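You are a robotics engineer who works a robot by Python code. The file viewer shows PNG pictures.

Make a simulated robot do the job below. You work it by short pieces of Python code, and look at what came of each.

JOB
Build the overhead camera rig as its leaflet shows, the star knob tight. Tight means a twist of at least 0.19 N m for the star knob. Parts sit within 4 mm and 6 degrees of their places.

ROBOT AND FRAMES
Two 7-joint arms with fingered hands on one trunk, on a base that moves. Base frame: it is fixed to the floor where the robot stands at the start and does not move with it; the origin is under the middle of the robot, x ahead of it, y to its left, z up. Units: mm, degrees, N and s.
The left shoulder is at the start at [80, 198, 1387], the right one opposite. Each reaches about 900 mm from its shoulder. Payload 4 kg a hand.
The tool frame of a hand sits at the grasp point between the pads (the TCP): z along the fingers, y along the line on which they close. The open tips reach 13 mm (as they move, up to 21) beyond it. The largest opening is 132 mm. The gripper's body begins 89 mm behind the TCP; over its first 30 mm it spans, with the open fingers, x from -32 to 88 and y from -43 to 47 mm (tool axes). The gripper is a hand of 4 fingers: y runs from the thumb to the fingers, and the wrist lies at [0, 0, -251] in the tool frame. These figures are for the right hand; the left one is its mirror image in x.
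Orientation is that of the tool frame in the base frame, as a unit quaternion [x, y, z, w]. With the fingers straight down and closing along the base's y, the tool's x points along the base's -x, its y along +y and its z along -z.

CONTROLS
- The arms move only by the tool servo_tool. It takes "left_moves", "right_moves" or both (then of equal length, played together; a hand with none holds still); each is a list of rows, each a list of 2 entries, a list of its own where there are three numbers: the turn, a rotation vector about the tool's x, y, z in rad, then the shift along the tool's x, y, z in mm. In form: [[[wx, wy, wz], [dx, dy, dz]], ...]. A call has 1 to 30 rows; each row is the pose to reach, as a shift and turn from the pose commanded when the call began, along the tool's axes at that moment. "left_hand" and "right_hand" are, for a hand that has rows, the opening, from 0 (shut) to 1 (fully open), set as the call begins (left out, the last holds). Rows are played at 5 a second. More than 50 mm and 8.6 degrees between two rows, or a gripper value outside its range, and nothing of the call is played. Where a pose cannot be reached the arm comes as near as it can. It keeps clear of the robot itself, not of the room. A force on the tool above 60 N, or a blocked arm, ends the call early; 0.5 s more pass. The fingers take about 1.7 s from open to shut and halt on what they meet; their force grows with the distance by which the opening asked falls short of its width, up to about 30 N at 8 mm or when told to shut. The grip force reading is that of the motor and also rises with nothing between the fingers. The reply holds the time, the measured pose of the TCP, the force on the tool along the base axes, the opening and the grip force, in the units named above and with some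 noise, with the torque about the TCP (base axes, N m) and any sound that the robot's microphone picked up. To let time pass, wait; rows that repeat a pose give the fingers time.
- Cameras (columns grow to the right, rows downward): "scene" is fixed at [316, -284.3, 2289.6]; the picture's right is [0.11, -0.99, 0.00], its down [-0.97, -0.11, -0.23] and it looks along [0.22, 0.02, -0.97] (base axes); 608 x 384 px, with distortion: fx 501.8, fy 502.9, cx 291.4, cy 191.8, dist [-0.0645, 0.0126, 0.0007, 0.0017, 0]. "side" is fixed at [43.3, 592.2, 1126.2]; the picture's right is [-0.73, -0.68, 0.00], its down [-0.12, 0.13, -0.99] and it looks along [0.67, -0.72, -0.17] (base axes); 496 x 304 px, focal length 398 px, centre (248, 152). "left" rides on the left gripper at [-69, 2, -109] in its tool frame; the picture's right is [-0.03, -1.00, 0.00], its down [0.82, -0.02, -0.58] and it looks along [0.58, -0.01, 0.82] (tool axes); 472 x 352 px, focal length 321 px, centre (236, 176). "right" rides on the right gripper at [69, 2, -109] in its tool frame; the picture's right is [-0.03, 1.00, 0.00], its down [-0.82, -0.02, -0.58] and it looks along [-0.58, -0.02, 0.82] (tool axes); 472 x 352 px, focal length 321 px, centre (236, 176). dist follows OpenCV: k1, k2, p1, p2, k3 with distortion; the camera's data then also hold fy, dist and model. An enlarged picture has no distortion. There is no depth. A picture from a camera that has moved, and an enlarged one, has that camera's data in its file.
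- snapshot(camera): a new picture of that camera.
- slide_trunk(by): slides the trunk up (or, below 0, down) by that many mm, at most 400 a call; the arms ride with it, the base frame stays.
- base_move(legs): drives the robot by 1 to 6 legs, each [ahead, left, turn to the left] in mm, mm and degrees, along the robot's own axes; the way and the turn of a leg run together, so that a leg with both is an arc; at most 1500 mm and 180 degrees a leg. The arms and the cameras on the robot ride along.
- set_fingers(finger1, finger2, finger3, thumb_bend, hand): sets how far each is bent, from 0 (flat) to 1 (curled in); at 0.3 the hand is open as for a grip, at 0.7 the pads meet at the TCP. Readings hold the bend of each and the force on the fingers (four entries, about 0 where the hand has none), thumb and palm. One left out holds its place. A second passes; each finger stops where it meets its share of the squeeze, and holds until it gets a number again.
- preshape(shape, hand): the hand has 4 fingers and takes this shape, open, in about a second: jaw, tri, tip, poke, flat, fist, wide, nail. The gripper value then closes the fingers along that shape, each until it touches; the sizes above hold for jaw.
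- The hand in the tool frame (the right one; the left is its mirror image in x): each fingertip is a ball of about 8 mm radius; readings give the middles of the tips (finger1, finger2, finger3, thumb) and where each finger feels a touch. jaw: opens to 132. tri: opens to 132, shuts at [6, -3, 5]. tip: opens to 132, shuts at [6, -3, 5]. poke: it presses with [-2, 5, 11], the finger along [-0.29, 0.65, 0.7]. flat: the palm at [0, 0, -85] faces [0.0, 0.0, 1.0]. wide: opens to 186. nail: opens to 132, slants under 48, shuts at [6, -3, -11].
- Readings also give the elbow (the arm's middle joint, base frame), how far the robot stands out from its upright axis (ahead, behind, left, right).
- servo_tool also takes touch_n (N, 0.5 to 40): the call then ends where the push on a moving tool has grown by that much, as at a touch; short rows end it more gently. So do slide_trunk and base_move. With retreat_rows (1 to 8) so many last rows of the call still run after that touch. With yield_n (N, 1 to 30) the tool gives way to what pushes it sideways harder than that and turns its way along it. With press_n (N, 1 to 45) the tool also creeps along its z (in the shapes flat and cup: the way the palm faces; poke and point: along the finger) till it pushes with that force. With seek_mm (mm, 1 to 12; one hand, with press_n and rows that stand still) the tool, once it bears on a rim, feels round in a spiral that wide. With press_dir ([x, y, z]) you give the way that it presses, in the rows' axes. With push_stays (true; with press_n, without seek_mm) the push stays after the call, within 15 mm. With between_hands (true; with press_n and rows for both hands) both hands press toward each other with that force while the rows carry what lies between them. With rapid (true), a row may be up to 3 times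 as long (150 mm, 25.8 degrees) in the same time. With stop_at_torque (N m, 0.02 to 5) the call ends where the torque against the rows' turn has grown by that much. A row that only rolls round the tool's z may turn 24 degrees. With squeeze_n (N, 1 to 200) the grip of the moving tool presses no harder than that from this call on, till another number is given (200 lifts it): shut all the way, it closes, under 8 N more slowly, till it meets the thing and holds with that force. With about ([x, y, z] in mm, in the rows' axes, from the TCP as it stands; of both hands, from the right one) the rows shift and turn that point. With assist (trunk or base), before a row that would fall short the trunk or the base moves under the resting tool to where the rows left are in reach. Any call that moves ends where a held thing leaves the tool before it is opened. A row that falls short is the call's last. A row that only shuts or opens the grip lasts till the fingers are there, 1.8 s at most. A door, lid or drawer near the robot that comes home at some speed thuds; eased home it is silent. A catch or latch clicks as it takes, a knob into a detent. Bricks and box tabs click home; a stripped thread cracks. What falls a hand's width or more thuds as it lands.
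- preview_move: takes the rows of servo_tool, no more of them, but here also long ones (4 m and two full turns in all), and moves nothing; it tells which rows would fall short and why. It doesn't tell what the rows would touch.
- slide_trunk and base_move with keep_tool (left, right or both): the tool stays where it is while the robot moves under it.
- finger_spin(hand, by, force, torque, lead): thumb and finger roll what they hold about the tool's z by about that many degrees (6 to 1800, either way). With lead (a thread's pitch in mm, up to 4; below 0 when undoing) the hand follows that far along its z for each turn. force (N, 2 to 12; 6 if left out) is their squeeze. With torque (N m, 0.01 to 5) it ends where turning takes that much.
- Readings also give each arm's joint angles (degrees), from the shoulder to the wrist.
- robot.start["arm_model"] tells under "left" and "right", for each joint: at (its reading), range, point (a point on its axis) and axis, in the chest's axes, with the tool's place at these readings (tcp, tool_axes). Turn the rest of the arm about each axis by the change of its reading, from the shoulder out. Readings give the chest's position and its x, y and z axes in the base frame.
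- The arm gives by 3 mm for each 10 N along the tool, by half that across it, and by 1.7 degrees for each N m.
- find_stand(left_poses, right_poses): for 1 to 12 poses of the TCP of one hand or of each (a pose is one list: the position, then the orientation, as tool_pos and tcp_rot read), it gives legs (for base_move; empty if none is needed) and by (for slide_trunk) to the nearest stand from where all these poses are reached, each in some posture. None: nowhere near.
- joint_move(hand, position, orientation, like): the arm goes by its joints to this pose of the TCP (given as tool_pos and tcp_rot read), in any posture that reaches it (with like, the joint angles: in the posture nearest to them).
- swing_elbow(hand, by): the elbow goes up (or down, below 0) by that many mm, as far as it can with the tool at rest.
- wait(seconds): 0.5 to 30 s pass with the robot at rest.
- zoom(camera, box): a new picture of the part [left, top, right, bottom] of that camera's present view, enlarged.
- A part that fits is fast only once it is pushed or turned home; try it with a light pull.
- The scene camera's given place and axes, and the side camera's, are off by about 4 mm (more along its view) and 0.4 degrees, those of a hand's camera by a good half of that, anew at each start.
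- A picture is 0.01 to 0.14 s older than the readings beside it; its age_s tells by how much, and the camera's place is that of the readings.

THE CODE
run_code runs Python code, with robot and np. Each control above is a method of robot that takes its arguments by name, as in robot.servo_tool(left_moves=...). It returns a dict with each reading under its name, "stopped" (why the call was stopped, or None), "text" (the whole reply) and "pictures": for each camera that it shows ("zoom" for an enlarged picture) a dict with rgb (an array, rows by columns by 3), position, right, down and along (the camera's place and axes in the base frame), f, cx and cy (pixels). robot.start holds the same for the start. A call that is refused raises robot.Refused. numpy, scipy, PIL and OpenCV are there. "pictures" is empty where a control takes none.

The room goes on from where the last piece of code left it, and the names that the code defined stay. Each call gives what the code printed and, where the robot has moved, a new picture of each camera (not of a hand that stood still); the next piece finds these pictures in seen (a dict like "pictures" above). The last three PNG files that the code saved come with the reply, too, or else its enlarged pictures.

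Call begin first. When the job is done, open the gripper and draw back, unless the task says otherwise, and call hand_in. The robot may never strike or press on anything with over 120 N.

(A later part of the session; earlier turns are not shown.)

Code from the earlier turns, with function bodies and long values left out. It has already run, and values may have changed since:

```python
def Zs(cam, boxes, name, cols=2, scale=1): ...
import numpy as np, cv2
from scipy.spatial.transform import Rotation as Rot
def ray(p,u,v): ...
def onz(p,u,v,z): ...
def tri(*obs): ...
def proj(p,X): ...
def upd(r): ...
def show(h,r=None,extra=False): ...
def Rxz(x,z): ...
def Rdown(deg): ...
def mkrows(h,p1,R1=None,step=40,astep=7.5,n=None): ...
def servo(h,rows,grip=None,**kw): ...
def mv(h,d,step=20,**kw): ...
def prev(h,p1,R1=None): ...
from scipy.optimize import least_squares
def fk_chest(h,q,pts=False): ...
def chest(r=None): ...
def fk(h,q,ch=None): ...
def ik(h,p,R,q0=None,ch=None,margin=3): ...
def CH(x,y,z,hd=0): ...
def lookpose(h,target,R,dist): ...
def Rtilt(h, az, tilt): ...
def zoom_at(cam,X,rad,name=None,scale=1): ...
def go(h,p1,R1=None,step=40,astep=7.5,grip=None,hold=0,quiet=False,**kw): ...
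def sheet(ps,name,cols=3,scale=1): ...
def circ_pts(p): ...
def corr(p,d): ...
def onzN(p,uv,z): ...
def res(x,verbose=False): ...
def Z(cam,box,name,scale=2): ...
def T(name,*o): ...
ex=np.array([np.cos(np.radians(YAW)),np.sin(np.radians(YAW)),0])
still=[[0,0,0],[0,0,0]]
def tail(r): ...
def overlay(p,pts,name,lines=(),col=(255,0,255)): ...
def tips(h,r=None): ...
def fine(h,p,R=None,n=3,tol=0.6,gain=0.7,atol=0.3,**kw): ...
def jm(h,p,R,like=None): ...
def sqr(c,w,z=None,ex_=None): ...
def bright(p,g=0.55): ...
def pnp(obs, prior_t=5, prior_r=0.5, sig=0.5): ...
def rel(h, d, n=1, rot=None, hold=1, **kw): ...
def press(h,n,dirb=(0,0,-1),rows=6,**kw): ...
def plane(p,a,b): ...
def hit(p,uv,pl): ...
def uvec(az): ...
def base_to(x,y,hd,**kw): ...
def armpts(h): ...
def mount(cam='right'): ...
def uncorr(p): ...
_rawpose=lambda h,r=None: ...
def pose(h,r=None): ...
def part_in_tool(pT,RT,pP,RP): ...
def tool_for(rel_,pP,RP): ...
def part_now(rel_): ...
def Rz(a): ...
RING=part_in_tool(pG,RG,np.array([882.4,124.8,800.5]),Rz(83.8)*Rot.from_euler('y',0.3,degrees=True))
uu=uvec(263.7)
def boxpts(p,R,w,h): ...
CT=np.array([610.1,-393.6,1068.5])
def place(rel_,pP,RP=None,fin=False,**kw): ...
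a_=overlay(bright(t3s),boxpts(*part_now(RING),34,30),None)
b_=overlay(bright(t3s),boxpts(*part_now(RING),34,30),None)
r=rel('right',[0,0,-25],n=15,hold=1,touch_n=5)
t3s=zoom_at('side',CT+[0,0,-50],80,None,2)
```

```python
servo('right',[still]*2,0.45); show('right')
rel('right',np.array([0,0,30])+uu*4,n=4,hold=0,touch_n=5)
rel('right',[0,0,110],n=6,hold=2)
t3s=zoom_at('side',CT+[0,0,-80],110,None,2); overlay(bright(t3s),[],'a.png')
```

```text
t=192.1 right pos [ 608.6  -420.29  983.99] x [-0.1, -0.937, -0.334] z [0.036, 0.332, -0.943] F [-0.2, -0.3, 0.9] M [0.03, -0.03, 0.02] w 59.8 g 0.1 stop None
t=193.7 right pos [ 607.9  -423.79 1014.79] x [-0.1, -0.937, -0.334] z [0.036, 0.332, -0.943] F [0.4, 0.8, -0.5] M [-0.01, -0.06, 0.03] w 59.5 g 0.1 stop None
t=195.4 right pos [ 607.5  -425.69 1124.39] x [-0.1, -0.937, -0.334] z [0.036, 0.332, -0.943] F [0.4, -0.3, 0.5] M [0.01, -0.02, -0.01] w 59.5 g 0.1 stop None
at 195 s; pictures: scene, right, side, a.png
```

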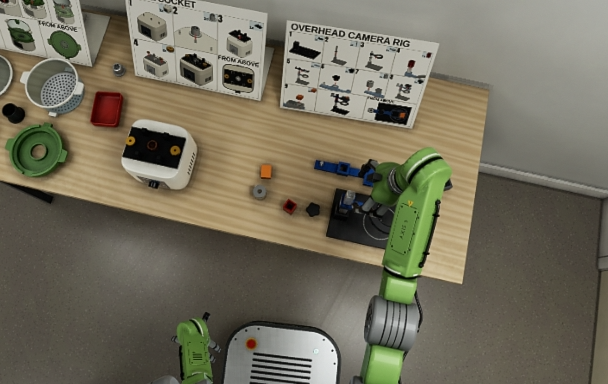

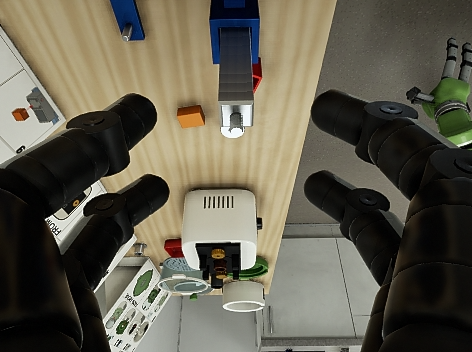

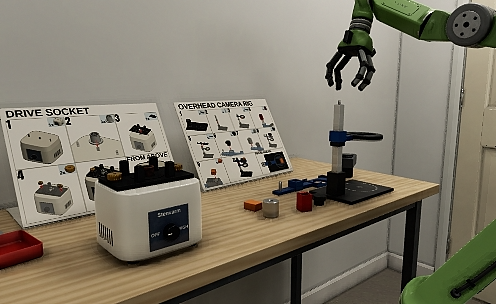

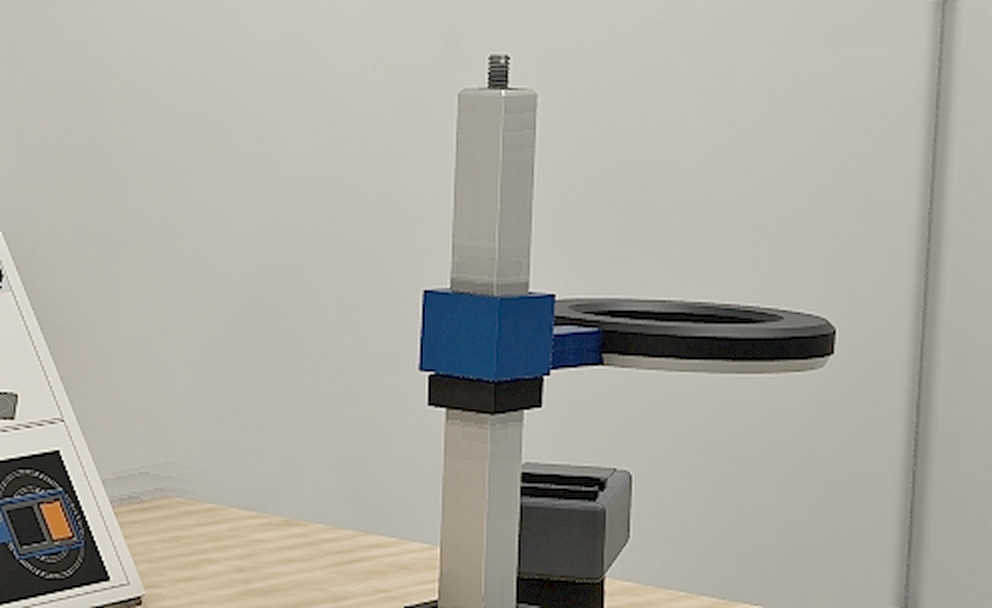

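```python
base_to(40,-130,0); show('right')
go('right',[570,-240,1100],Rdown(200))
go('right',[540,-240,980],Rdown(180),hold=3,grip=0.8); show('right',extra=True)
v1=zoom_at('right',[612,-278,825],55,None,2); overlay(bright(v1,0.7),[],'a.png')
w1=zoom_at('right',[680,-150,820],60,None,2); overlay(bright(w1,0.7),[],'b.png')
```

```text
base [41.9, -128.9, -0.1] None 
t=197.3 right pos [ 622.57 -288.27 1123.79] x [-0.098, -0.939, -0.331] z [0.032, 0.329, -0.944] F [-0.1, -0.2, 0.2] M [0.01, -0.03, -0.01] w 59.5 g 0.0 stop None
t=199.6 right pos [ 568.98 -242.52 1100.68] x [-0.941, -0.337, -0.001] z [0.003, -0.004, -1.0] F [-0.3, 0.8, 0.2] M [-0.01, 0.03, 0.0] w 59.5 g 0.1 stop None
t=201.0 right pos [ 540.36 -239.12  979.01] x [-1.0, -0.004, -0.002] z [0.002, 0.004, -1.0] F [0.3, -0.5, -0.4] M [-0.01, -0.01, 0.0] w 101.3 g 0.0 stop None
t=201.0 right pos [ 540.36 -239.12  979.01] x [-1.0, -0.004, -0.002] z [0.002, 0.004, -1.0] F [0.3, -0.5, -0.4] M [-0.01, -0.01, 0.0] w 101.3 g 0.0 stop None
  joints [-11.3, -11.5, 70.5, 51.7, 123.8, 143.3, 44.6] elbow [246.1, -298.4, 1157.2] tips [[18.2, 61.6, 5.2], [-18.0, 59.9, 6.0], [-18.0, -60.9, 4.7], [18.6, -60.0, 5.2]] ff [0.0, 0.1, 0.0, 0.0, 0.0, 0.0] base [41.9, -129.1, -0.1] chest [42.8, -126.5, 1376.1]
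at 201 s; pictures: scene, right, left, side, a.png, b.png
```

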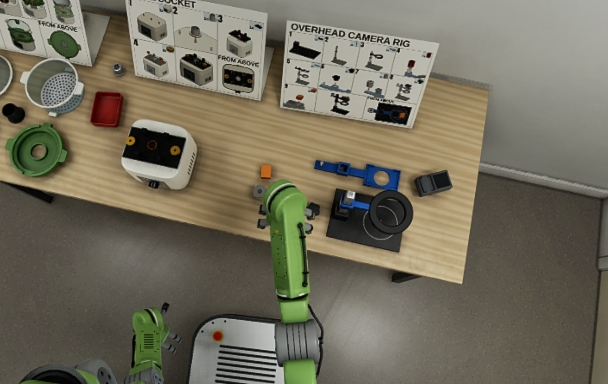

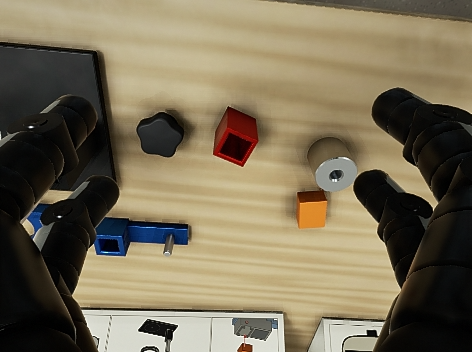

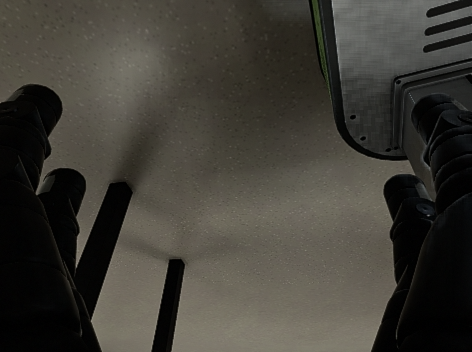

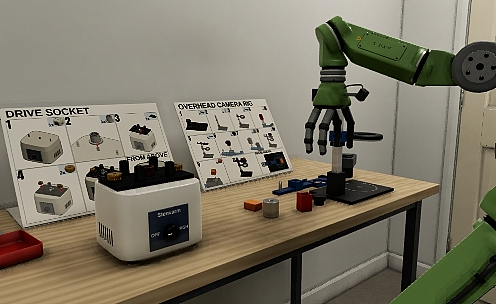

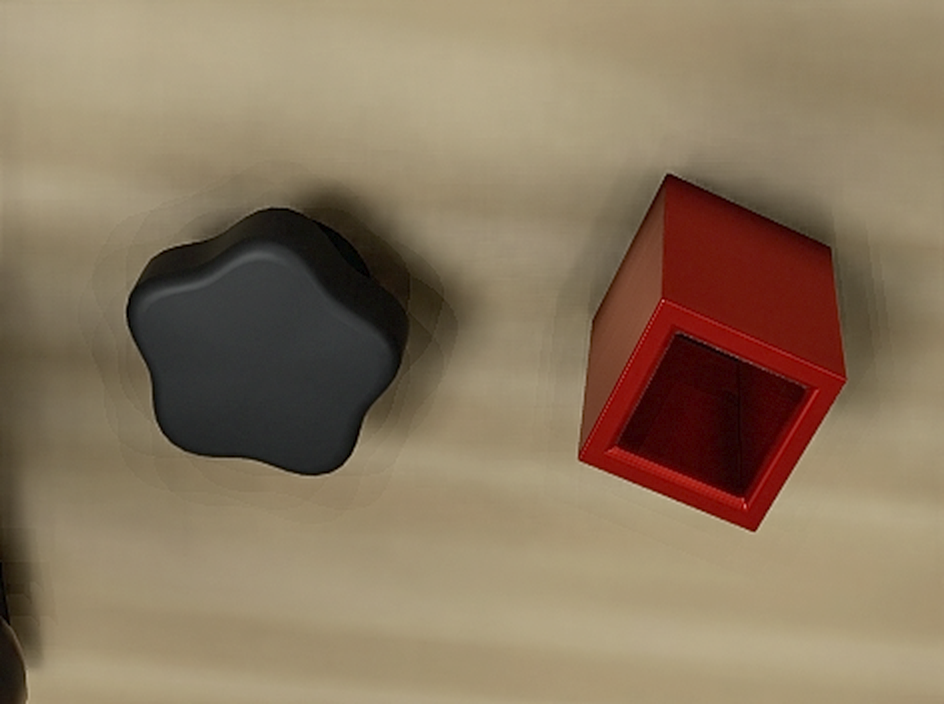

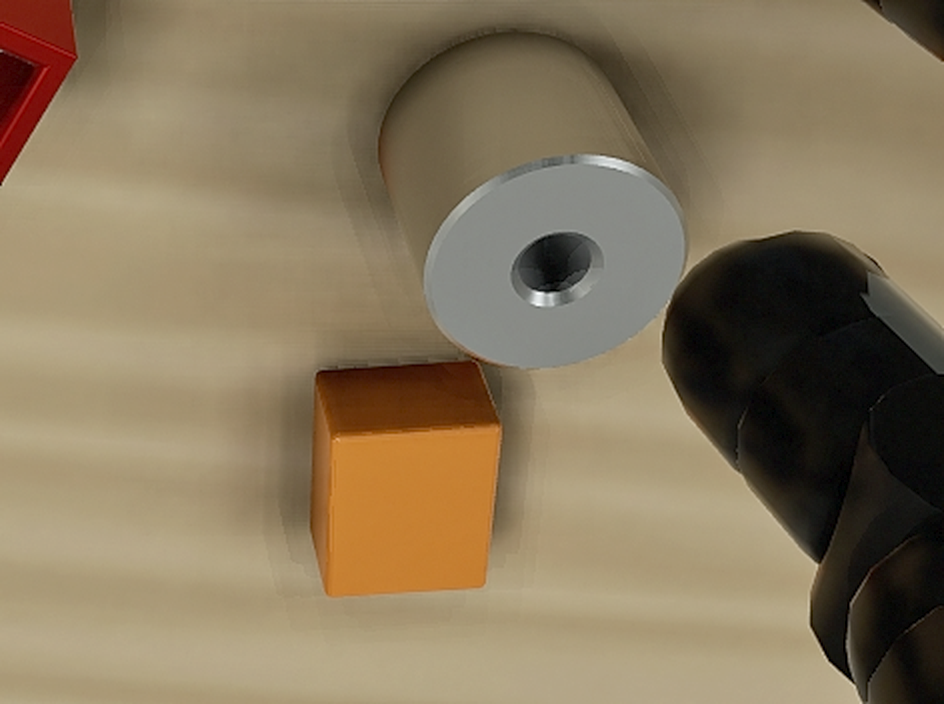

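```python
def vert(p,top,bot,z0=800.3):
    B=onz(p,*bot,z0); o,d=ray(p,*top); t=((B-o)[:2]@d[:2])/(d[:2]@d[:2]); return o+t*d,B
print(vert(v1,(664,299),(667,174)),vert(v1,(846,379),(831,247)))
cs=[onz(v1,u_,v_,845.3) for u_,v_ in [(664,299),(846,379),(755,531),(579,458)]]
print(np.mean(cs,0),[np.linalg.norm(cs[i]-cs[(i+1)%4]).round(1) for i in range(4)],[np.degrees(np.arctan2(*(cs[i]-cs[(i+1)%4])[1::-1])).round(1) for i in range(4)])
go('right',[610,-225,930],Rdown(153),hold=3,step=25,grip=0.55); show('right',extra=True)
v2=zoom_at('right',[612,-262,835],55,None,2); overlay(bright(v2,0.7),[],'a.png')
w2=zoom_at('right',[680,-150,820],60,None,2); overlay(bright(w2,0.7),[],'b.png')
```

```text
(array([ 592.36, -245.93,  844.66]), array([ 592.34, -246.21,  800.3 ])) (array([ 605.73, -219.82,  844.86]), array([ 605.69, -219.57,  800.3 ]))
[ 611.84 -239.64  845.3 ] [np.float64(29.3), np.float64(29.5), np.float64(29.6), np.float64(29.4)] [np.float64(-117.3), np.float64(152.9), np.float64(62.5), np.float64(-27.6)]
t=203.1 right pos [ 609.42 -225.4   929.55] x [-0.89, 0.455, 0.006] z [-0.005, 0.003, -1.0] F [0.5, -0.1, -1.3] M [-0.02, 0.04, 0.02] w 71.8 g 0.1 stop None
t=203.1 right pos [ 609.42 -225.4   929.55] x [-0.89, 0.455, 0.006] z [-0.005, 0.003, -1.0] F [0.5, -0.1, -1.3] M [-0.02, 0.04, 0.02] w 71.8 g 0.1 stop None
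  joints [-11.3, 12.1, 43.1, 48.2, 133.0, 130.3, 81.2] elbow [311.2, -286.0, 1145.6] tips [[17.8, 43.6, 4.5], [-18.2, 45.0, 5.5], [-18.1, -44.1, 6.2], [18.5, -44.6, 5.5]] ff [0.1, 0.1, 0.0, 0.0, 0.0, 0.0] base [41.9, -129.1, -0.1] chest [43.1, -126.4, 1376.1]
at 203 s; pictures: scene, right, side, a.png, b.png
```

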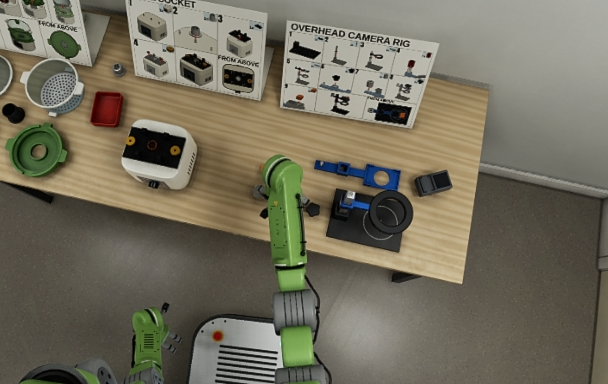

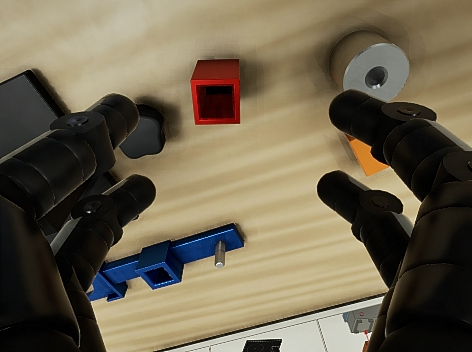

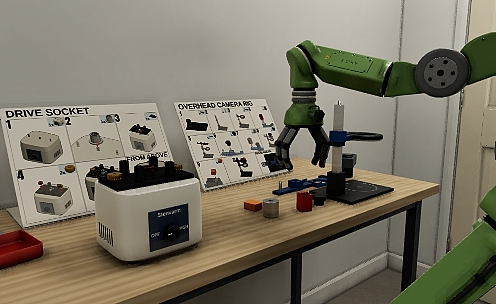

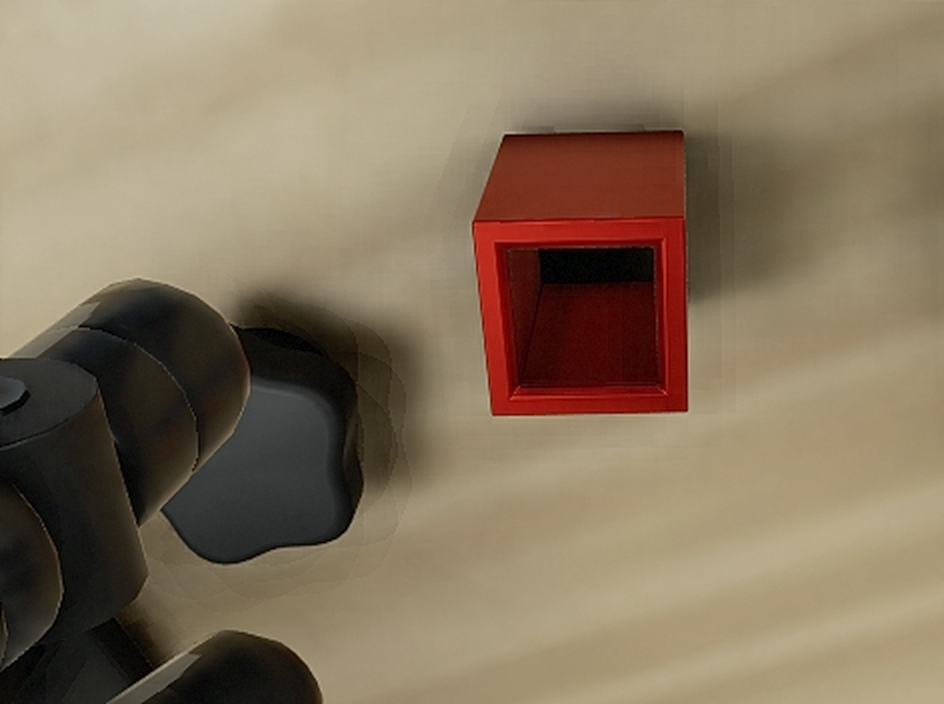

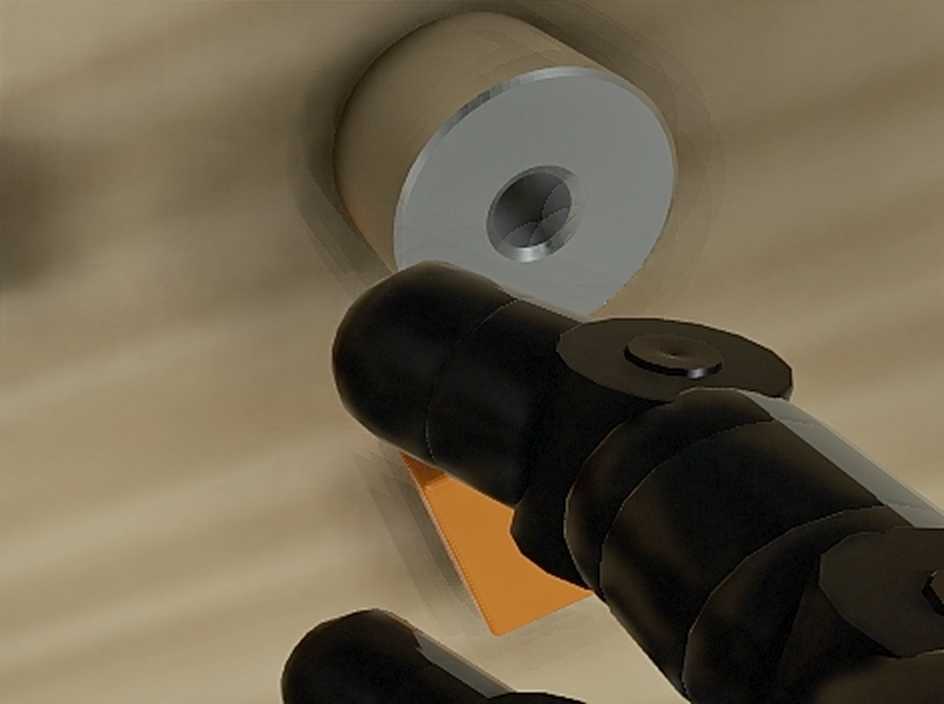

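```python
Qs=[T('r',(v1,664,299),(v2,473,222)),T('r',(v1,846,379),(v2,685,217)),T('r',(v1,755,531),(v2,689,411)),T('r',(v1,579,458),(v2,493,414))]
print(np.mean(Qs,0)); WT=T('weight',(w1,557,268),(w2,534,214))
cs=[onz(v2,u_,v_,845) for u_,v_ in [(473,222),(685,217),(689,411),(493,414)]]
print(np.mean(cs,0),[np.degrees(np.arctan2(*(cs[i]-cs[(i+1)%4])[1::-1])).round(1) for i in range(4)])
SP=np.mean(cs,0); Rs=Rdown(152.7); Ts=np.array([SP[0],SP[1],833.])-Rs.apply([18,0,5]); print(Ts)
servo('right',[still],0.33)
go('right',Ts+[0,0,35],Rs,step=15,hold=2); fine('right',Ts+[0,0,35],Rs,tol=1,n=1)
go('right',Ts,Rs,step=6,hold=2,touch_n=4)
v3=Z('right',[120,0,350,170],None,2); overlay(bright(v3,0.8),list(tips('right'))+cs,'a.png')
s_=zoom_at('side',[612,-260,840],60,'b.png',2)
```

```text
r [ 591.63 -245.98  846.37] 0.16
r [ 605.36 -219.92  845.59] 0.06
r [ 631.82 -233.34  845.34] 0.1
r [ 617.88 -259.55  845.82] 0.13
[ 611.67 -239.7   845.78]
weight [ 645.83 -145.92  841.68] 0.24
[ 611.98 -239.99  845.  ] [np.float64(-117.1), np.float64(153.1), np.float64(62.5), np.float64(-27.1)]
[ 627.98 -248.24  838.  ]
t=206.0 right pos [ 629.19 -247.92  875.21] x [-0.89, 0.457, 0.002] z [-0.001, 0.002, -1.0] F [-0.2, -0.1, 0.0] M [0.0, 0.03, -0.02] w 44.3 g 0.0 stop None
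t=206.6 right pos [ 627.29 -247.32  872.71] x [-0.89, 0.457, 0.002] z [-0.001, 0.002, -1.0] F [0.0, 0.1, -0.4] M [0.01, 0.0, 0.0] w 44.3 g 0.1 stop None
   err [-0.69  0.92 -0.29] [0.14 0.08 0.12]
t=208.5 right pos [ 626.75 -249.47  837.39] x [-0.886, 0.464, -0.007] z [0.004, -0.007, -1.0] F [-0.3, 0.5, 0.2] M [-0.03, 0.01, -0.04] w 44.3 g 0.0 stop None
at 209 s; pictures: scene, right, side, a.png, b.png
```

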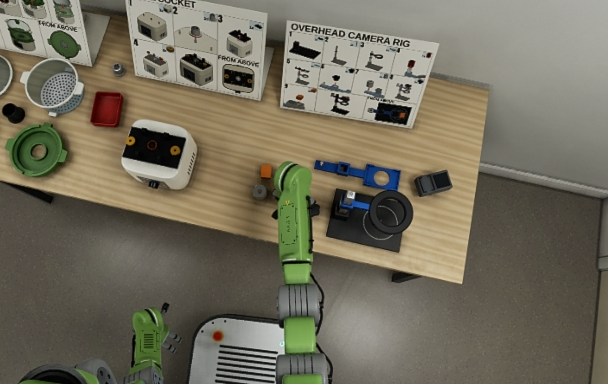

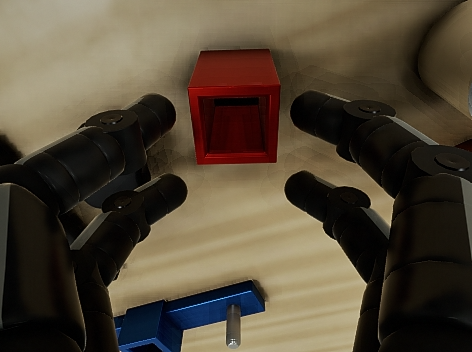

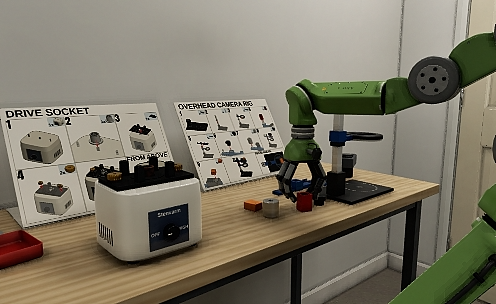

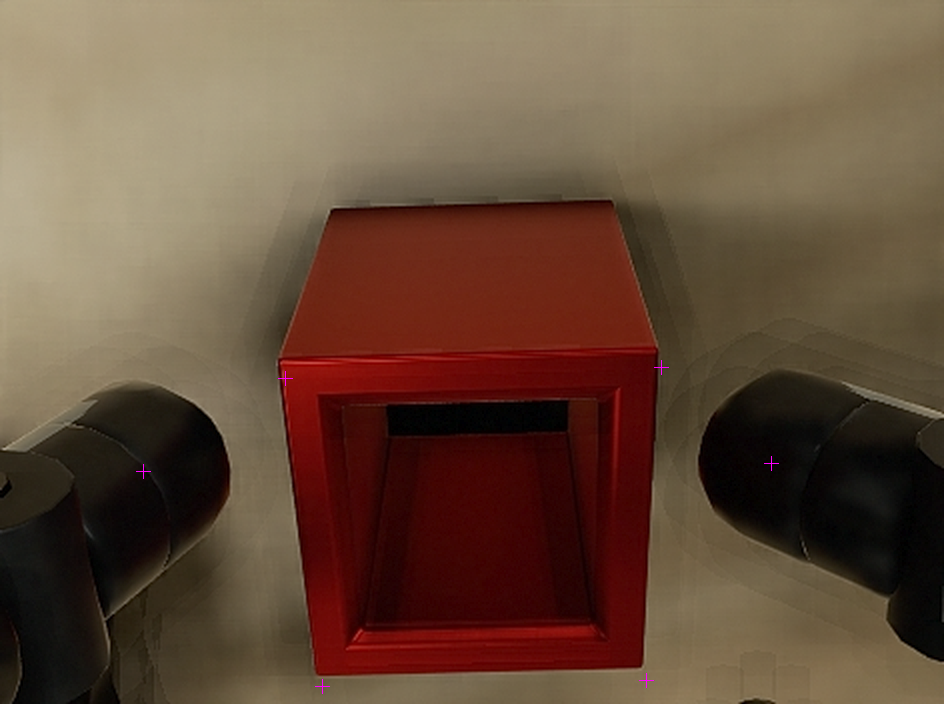

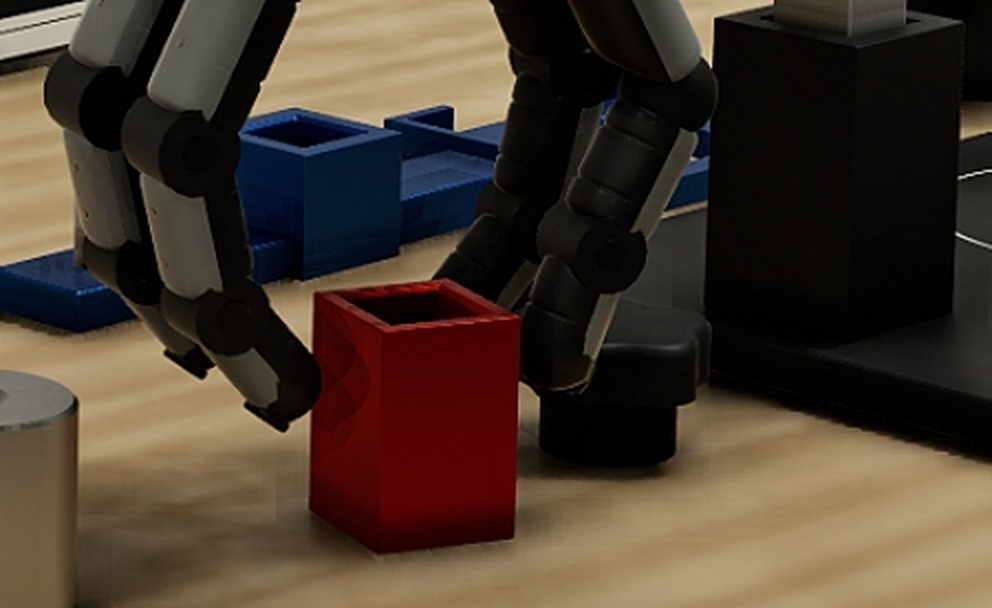

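```python
r=servo('right',[still]*3,0.0,squeeze_n=16); show('right',extra=True)
pG,RG=pose('right')
v4=Z('right',[120,0,350,170],None,2)
rel('right',[0,0,30],n=5,hold=2); show('right',extra=True)
v5=Z('right',[120,0,350,170],None,2); overlay(bright(v4,0.8),[],'a.png'); overlay(bright(v5,0.8),[],'b.png')
```

```text
t=210.2 right pos [ 627.03 -248.93  837.35] x [-0.888, 0.461, -0.007] z [0.005, -0.005, -1.0] F [0.3, -0.1, 0.0] M [0.01, -0.02, 0.0] w 20.7 g 5.1 stop None
  joints [-8.6, 20.9, 25.6, 42.3, 145.4, 107.3, 91.9] elbow [322.2, -292.8, 1132.0] tips [[18.3, 22.3, 3.7], [-17.5, 7.7, 5.0], [-17.8, -7.4, 5.3], [18.7, -23.9, 4.6]] ff [0.2, 0.0, 0.0, 0.1, 0.2, 0.0] base [41.9, -129.1, -0.1] chest [42.7, -126.0, 1378.8]
t=211.8 right pos [ 628.37 -249.55  866.85] x [-0.887, 0.462, -0.007] z [0.005, -0.005, -1.0] F [0.0, 0.3, -0.3] M [-0.01, -0.01, 0.02] w 18.0 g 16.1 stop None
t=211.8 right pos [ 628.37 -249.55  866.85] x [-0.887, 0.462, -0.007] z [0.005, -0.005, -1.0] F [0.0, 0.3, -0.3] M [-0.01, -0.01, 0.02] w 18.0 g 16.1 stop None
  joints [-8.6, 18.7, 30.3, 44.4, 142.1, 113.9, 88.5] elbow [320.0, -296.3, 1139.4] tips [[17.8, 18.9, 3.6], [-17.9, 4.7, 4.1], [-17.9, -4.9, 3.6], [20.2, -20.5, 5.1]] ff [13.6, 0.1, 0.1, 0.0, 13.6, 0.0] base [41.9, -129.1, -0.1] chest [42.7, -126.0, 1378.8]
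at 212 s; pictures: scene, right, side, a.png, b.png
```

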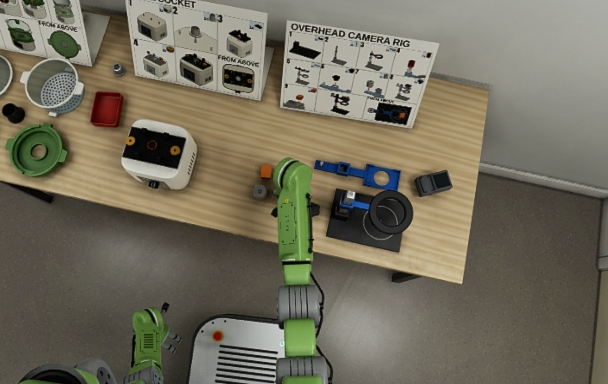

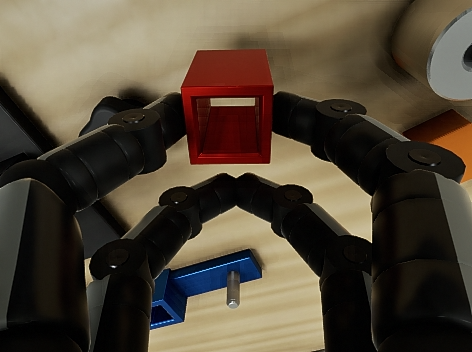

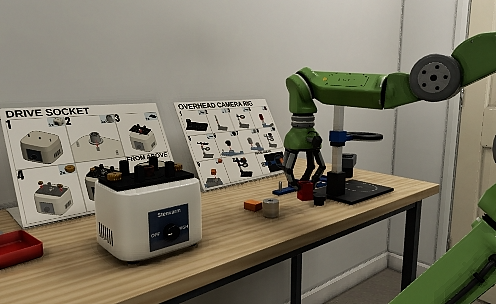

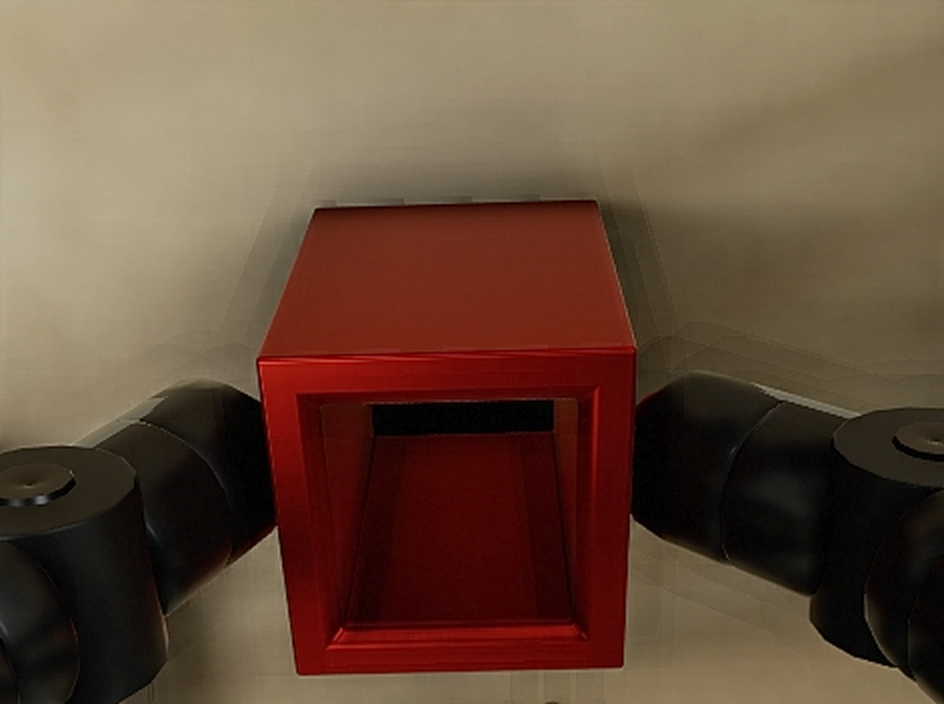

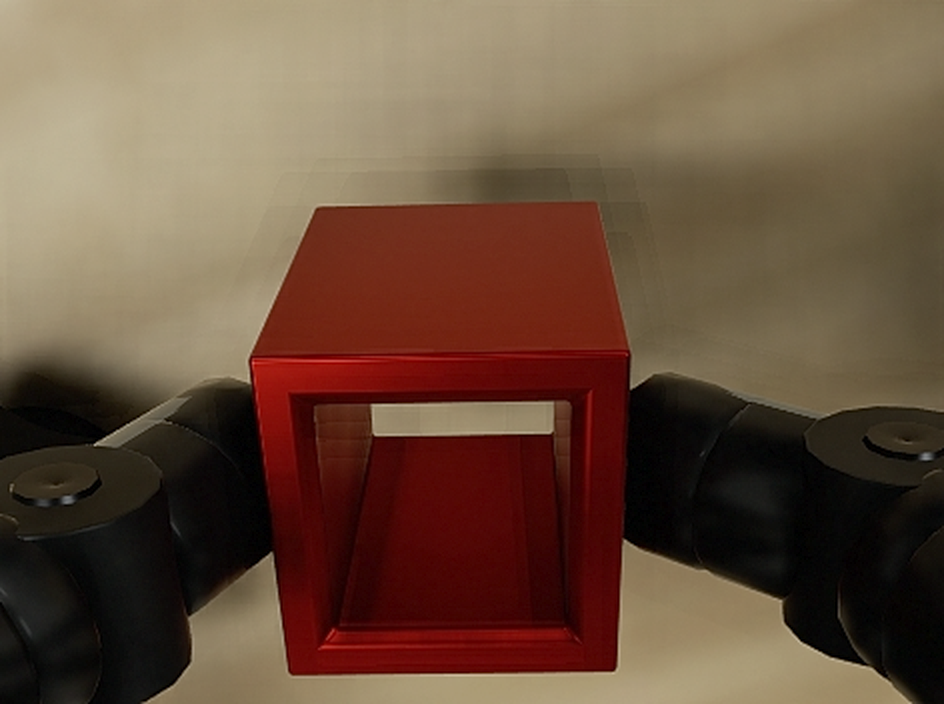

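```python
def fitpose(obs,p0,R0,prior_deg=5):
    # obs: (pic,u,v,Xpart)
    def f(x):
        R=R0*Rot.from_rotvec(x[3:]); p=p0+x[:3]
        return np.r_[np.concatenate([proj(q,p+R.apply(X))[0]-[u,v] for q,u,v,X in obs]),x[3:]/np.radians(prior_deg)]
    s=least_squares(f,np.zeros(6),x_scale=[1,1,1,.02,.02,.02]); print('rms px',np.sqrt((s.fun[:-3]**2).mean()).round(2))
    return p0+s.x[:3],R0*Rot.from_rotvec(s.x[3:])
h=14.75
def sp_obs(q,pts): return [(q,u_,v_,np.array(X,float)) for (u_,v_),X in zip(pts,[(h,h,45),(h,-h,45),(-h,-h,45),(-h,h,45),(h,h,0),(h,-h,0)])]
pp,Rp_=fitpose(sp_obs(v4,[(257,359),(637,347),(624,666),(296,674),(315,209),(596,201)]),np.array([612,-240,800.]),Rz(152.7)); print(pp,Rp_.as_euler('ZYX',degrees=True))
pp,Rp_=fitpose(sp_obs(v5,[(249,355),(631,351),(617,670),(288,673),(316,207),(598,202)]),np.array([612,-240,830.]),Rz(152.7)); print(pp,Rp_.as_euler('ZYX',degrees=True))
SPC=part_in_tool(*pose('right'),pp,Rp_); print(SPC[0],SPC[1].as_matrix())
pT,RT=tool_for(SPC,CT+[0,0,30],Rz(173.7)); print(pT,*ik('right',pT,RT))
go('right',[628,-250,1000],None,step=30)
prev('right',[625,-260,pT[2]],RT); prev('right',pT,RT)
```

```text
rms px 0.93
[ 609.65 -240.96  800.8 ] [152.75   0.42   0.04]
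rms px 0.89
[ 610.83 -241.24  830.76] [152.23   0.39  -0.86]
[19.64 -0.65 35.96] [[ 1.    0.    0.  ]
 [ 0.   -1.   -0.02]
 [-0.    0.02 -1.  ]]
[ 629.77 -394.4  1134.45] [  7.52  23.61  82.82   5.   121.04 145.23  30.21] 0.004173280735317283
t=213.3 right pos [ 627.1  -249.37 1000.05] x [-0.888, 0.461, -0.008] z [0.007, -0.004, -1.0] F [0.3, -0.6, 0.3] M [-0.03, -0.02, 0.01] w 18.0 g 16.1 stop None
every row is in reach
right fingertips at the last pose, as now bent (base frame): [[611.0, -240.0, 1131.0], [646.0, -257.0, 1131.0], [645.0, -267.0, 1131.0], [606.0, -279.0, 1131.0]]
every row is in reach
right fingertips at the last pose, as now bent (base frame): [[616.0, -374.0, 1131.0], [651.0, -392.0, 1131.0], [649.0, -402.0, 1131.0], [611.0, -414.0, 1131.0]]
at 213 s; pictures: scene, right, side
```

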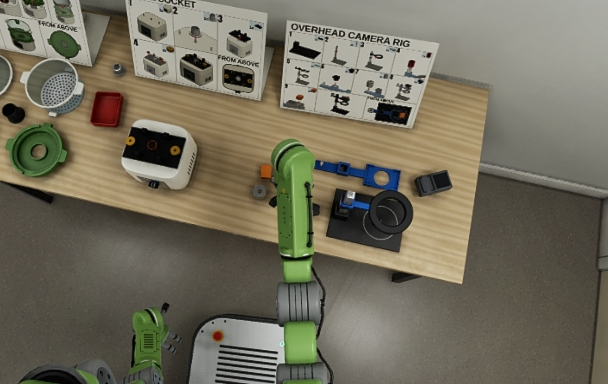

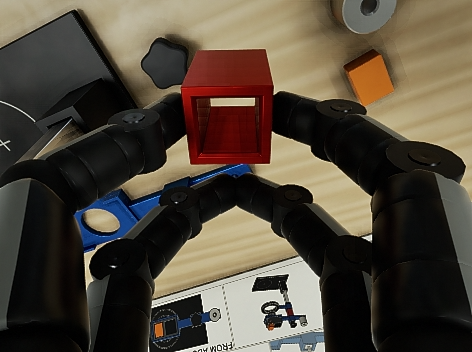

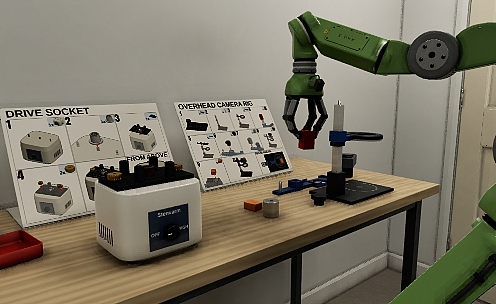

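```python
Rsp=Rz(173.7)
place(SPC,[608,-260,1100],Rsp,step=30,hold=2)
if part_now(SPC)[0][2]>1093:
    place(SPC,CT+[0,0,30],Rsp,step=25,hold=2)
    place(SPC,CT+[0,0,18],Rsp,step=5,hold=2,fin=True,touch_n=4); show('right',extra=True)
    v6=Z('right',[170,0,300,170],None,2); overlay(bright(v6,0.8),boxpts(*part_now(SPC),29.5,45),'a.png',[sqr(CT-[0,0,1.7],20),sqr(CT-[0,0,60],20)])
    t3s=zoom_at('side',CT+[0,0,12],50,None,2); overlay(bright(t3s),boxpts(*part_now(SPC),29.5,45),'b.png')
```

```text
t=214.9 right pos [ 627.98 -262.29 1136.87] x [-0.994, 0.11, 0.005] z [-0.007, -0.016, -1.0] F [-0.6, 0.9, -0.5] M [0.0, 0.01, -0.01] w 18.0 g 16.0 stop None
   part [ 608.14 -261.35 1101.02] [173.46  -0.29  -0.07]
t=216.8 right pos [ 631.77 -393.84 1135.77] x [-0.994, 0.108, 0.003] z [-0.005, -0.024, -1.0] F [-0.4, -1.0, -0.9] M [0.0, 0.02, -0.02] w 18.0 g 15.6 stop None
   part [ 611.99 -393.22 1099.88] [173.58  -0.15   0.38]
t=221.4 right pos [ 630.83 -393.22 1123.01] x [-0.994, 0.108, -0.001] z [-0.001, -0.02, -1.0] F [-0.2, -0.2, -0.9] M [0.0, -0.03, -0.01] w 18.4 g 15.7 stop None
   err [1.07 1.18 0.56] [-0.15 -0.05 -0.12]
   part [ 611.2  -392.47 1087.05] [173.58   0.06   0.14]
t=221.4 right pos [ 630.83 -393.22 1123.01] x [-0.994, 0.108, -0.001] z [-0.001, -0.02, -1.0] F [-0.2, -0.2, -0.9] M [0.0, -0.03, -0.01] w 18.4 g 15.7 stop None
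  joints [7.2, 20.4, 76.5, 18.2, 113.8, 153.7, 23.4] elbow [342.2, -350.1, 1276.5] tips [[17.6, 18.6, 5.4], [-17.9, 4.7, 4.1], [-17.9, -4.9, 3.6], [18.2, -20.5, 3.6]] ff [14.7, 0.1, 0.1, 0.0, 14.7, 0.0] base [41.9, -129.1, -0.1] chest [43.9, -126.5, 1380.3]
at 221 s; pictures: scene, right, side, a.png, b.png
```

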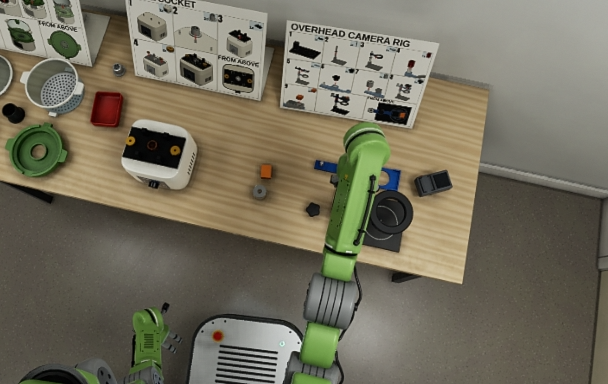

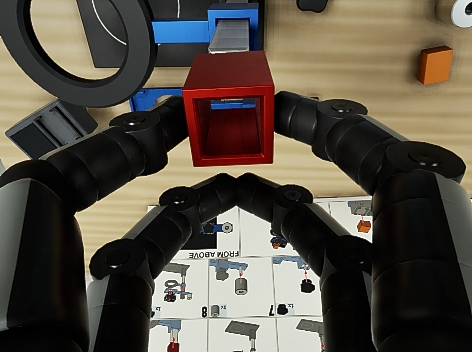

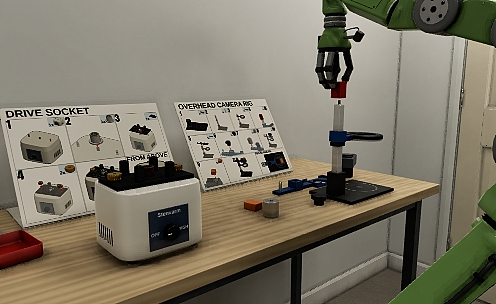

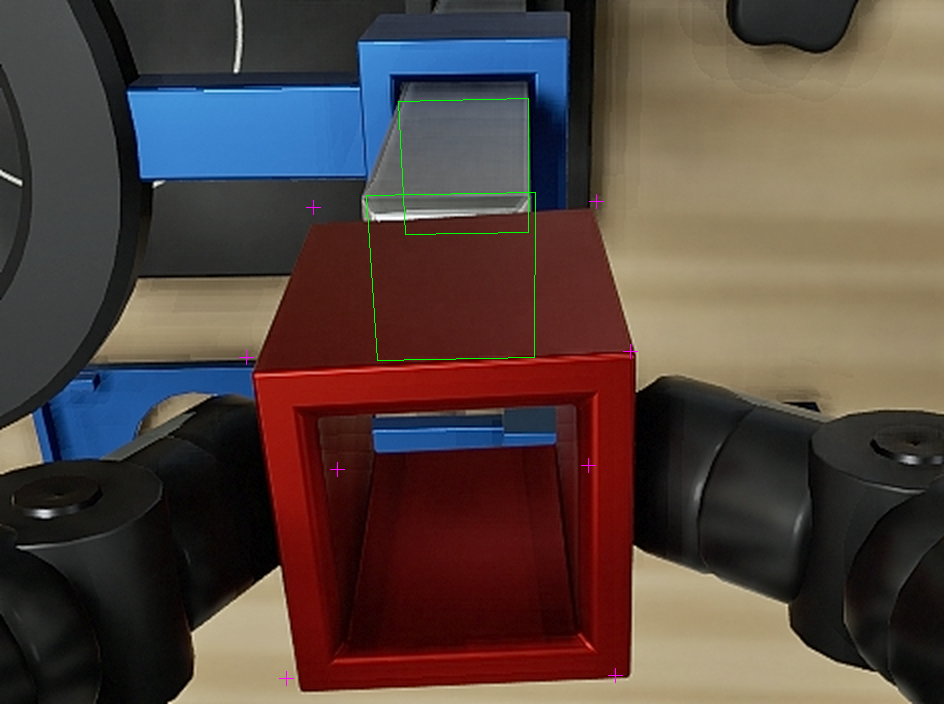

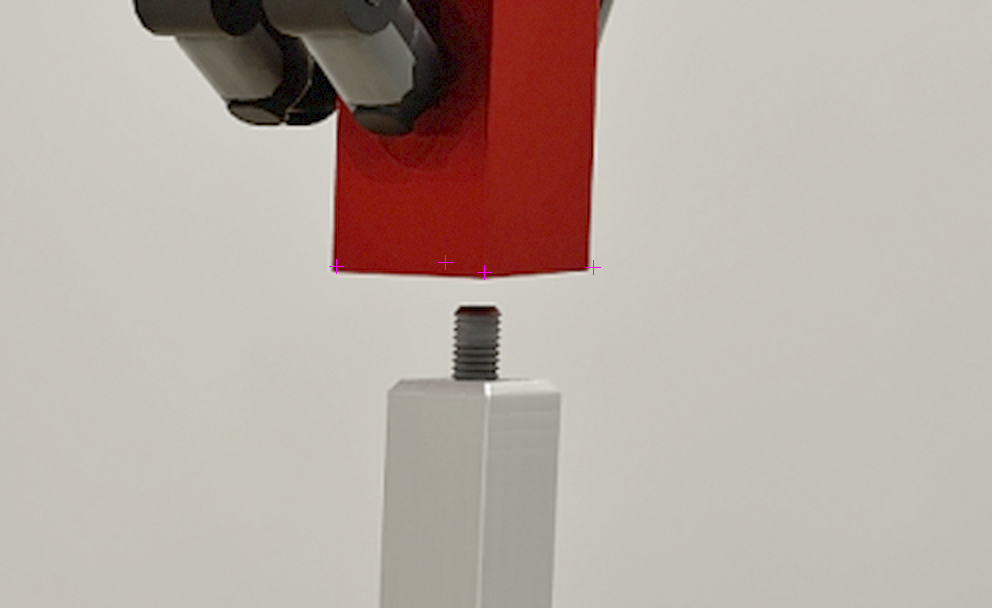

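```python
pp,Rp_=fitpose(sp_obs(v6,[(252,372),(637,350),(632,677),(300,692),(313,226),(596,209)]),*part_now(SPC)); print(pp,Rp_.as_euler('ZYX',degrees=True))
a_=onz(v6,362,199,1066.8); b_=onz(v6,530,196,1066.8); ctr=(a_+b_)/2+ex*10; print(a_,b_,np.linalg.norm(a_-b_),ctr)
SPC=part_in_tool(*pose('right'),pp,Rp_)
def nudge(rel_,dP,RP,**kw):
    # move the held part's origin by dP and turn it to RP, as a relative move
    p0,R0=pose('right'); pp,_=part_now(rel_); p1,R1=tool_for(rel_,pp+np.array(dP,float),RP)
    return rel('right',p1-p0,rot=np.degrees((R1*R0.inv()).as_rotvec()),**kw)
dP=ctr-pp; dP[2]=-3; print(dP)
nudge(SPC,dP,Rsp,n=2,hold=2,touch_n=3)
v6=Z('right',[170,0,300,170],None,2); overlay(bright(v6,0.8),boxpts(*part_now(SPC),29.5,45),'a.png',[sqr(CT-[0,0,1.7],20)])
t3s=zoom_at('side',CT+[0,0,12],50,None,2); overlay(bright(t3s),boxpts(*part_now(SPC),29.5,45),'b.png')
```

```text
rms px 0.86
[ 612.44 -392.26 1087.54] [175.54   1.05   0.87]
[ 599.34 -403.03 1066.8 ] [ 601.57 -383.22 1066.8 ] 19.930727373498595 [ 610.39 -394.22 1066.8 ]
[-2.04 -1.96 -3.  ]
t=222.7 right pos [ 629.7  -397.48 1119.61] x [-0.99, 0.14, 0.022] z [-0.022, -0.0, -1.0] F [0.6, -0.7, -0.5] M [0.03, -0.02, -0.01] w 18.4 g 16.5 stop None
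at 223 s; pictures: scene, right, side, a.png, b.png
```

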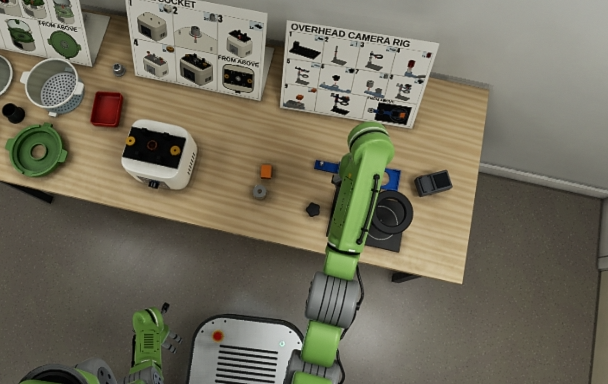

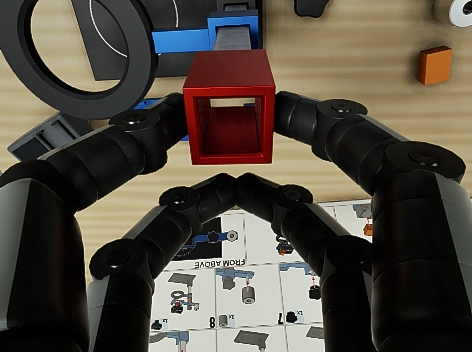

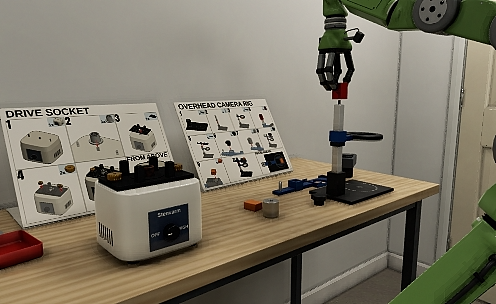

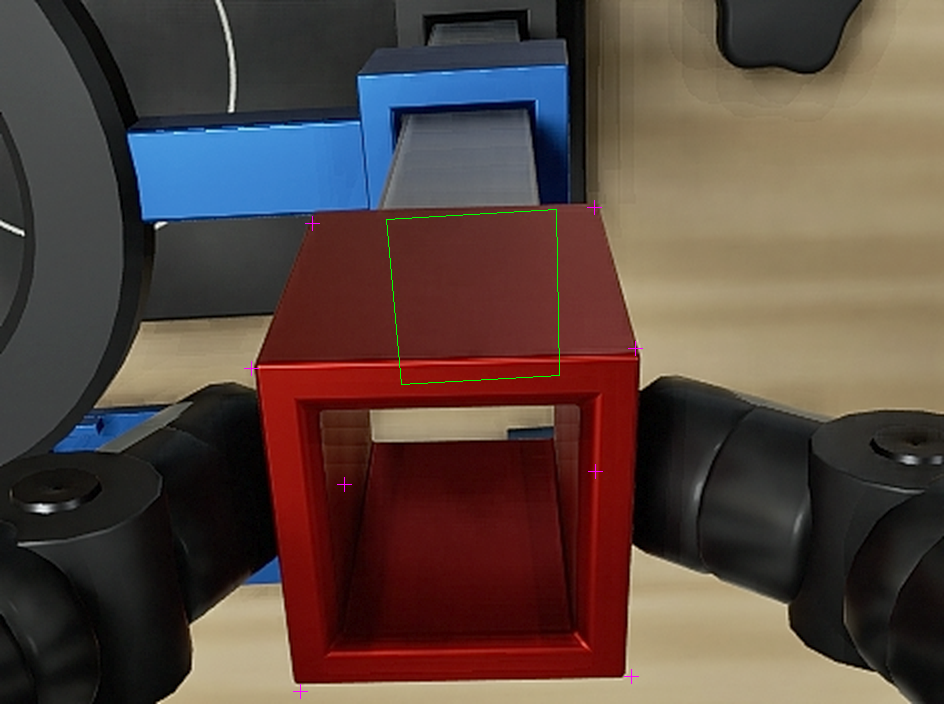

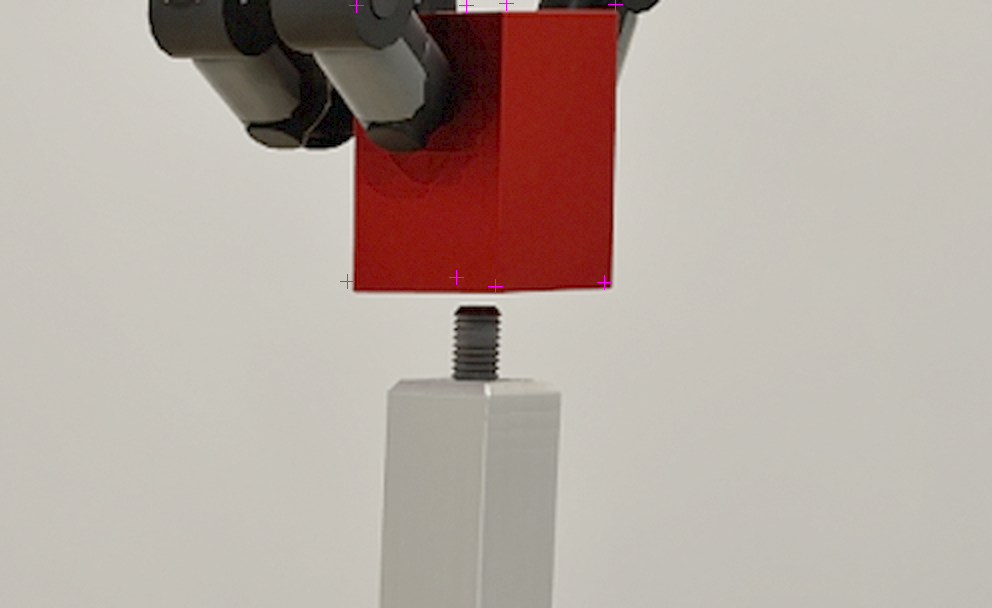

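```python
pp,Rp_=fitpose(sp_obs(v6,[(255,367),(640,354),(625,676),(294,683),(315,212),(598,203)]),*part_now(SPC)); print(pp,Rp_.as_euler('ZYX',degrees=True))
SPC=part_in_tool(*pose('right'),pp,Rp_)
nudge(SPC,[0.7,0.4,-6],Rsp,n=2,hold=1,touch_n=3)
r=rel('right',[0,0,-22],n=12,hold=2,touch_n=3.5); print(part_now(SPC)[0])
t3s=zoom_at('side',CT+[0,0,0],50,None,2); overlay(bright(t3s),[],'b.png')
```

```text
rms px 1.09
[ 609.86 -395.2  1084.03] [172.17  -1.42  -0.15]
t=223.8 right pos [ 628.22 -395.68 1113.72] x [-0.993, 0.118, -0.0] z [-0.0, -0.006, -1.0] F [0.6, 0.4, -0.9] M [0.03, -0.01, 0.02] w 18.4 g 16.0 stop None
t=226.8 right pos [ 628.34 -396.05 1093.02] x [-0.993, 0.116, -0.0] z [-0.0, -0.006, -1.0] F [0.2, -1.0, -0.4] M [0.0, -0.04, 0.02] w 18.4 g 16.5 stop None
[ 609.23 -394.42 1057.  ]
at 227 s; pictures: scene, right, side, b.png
```

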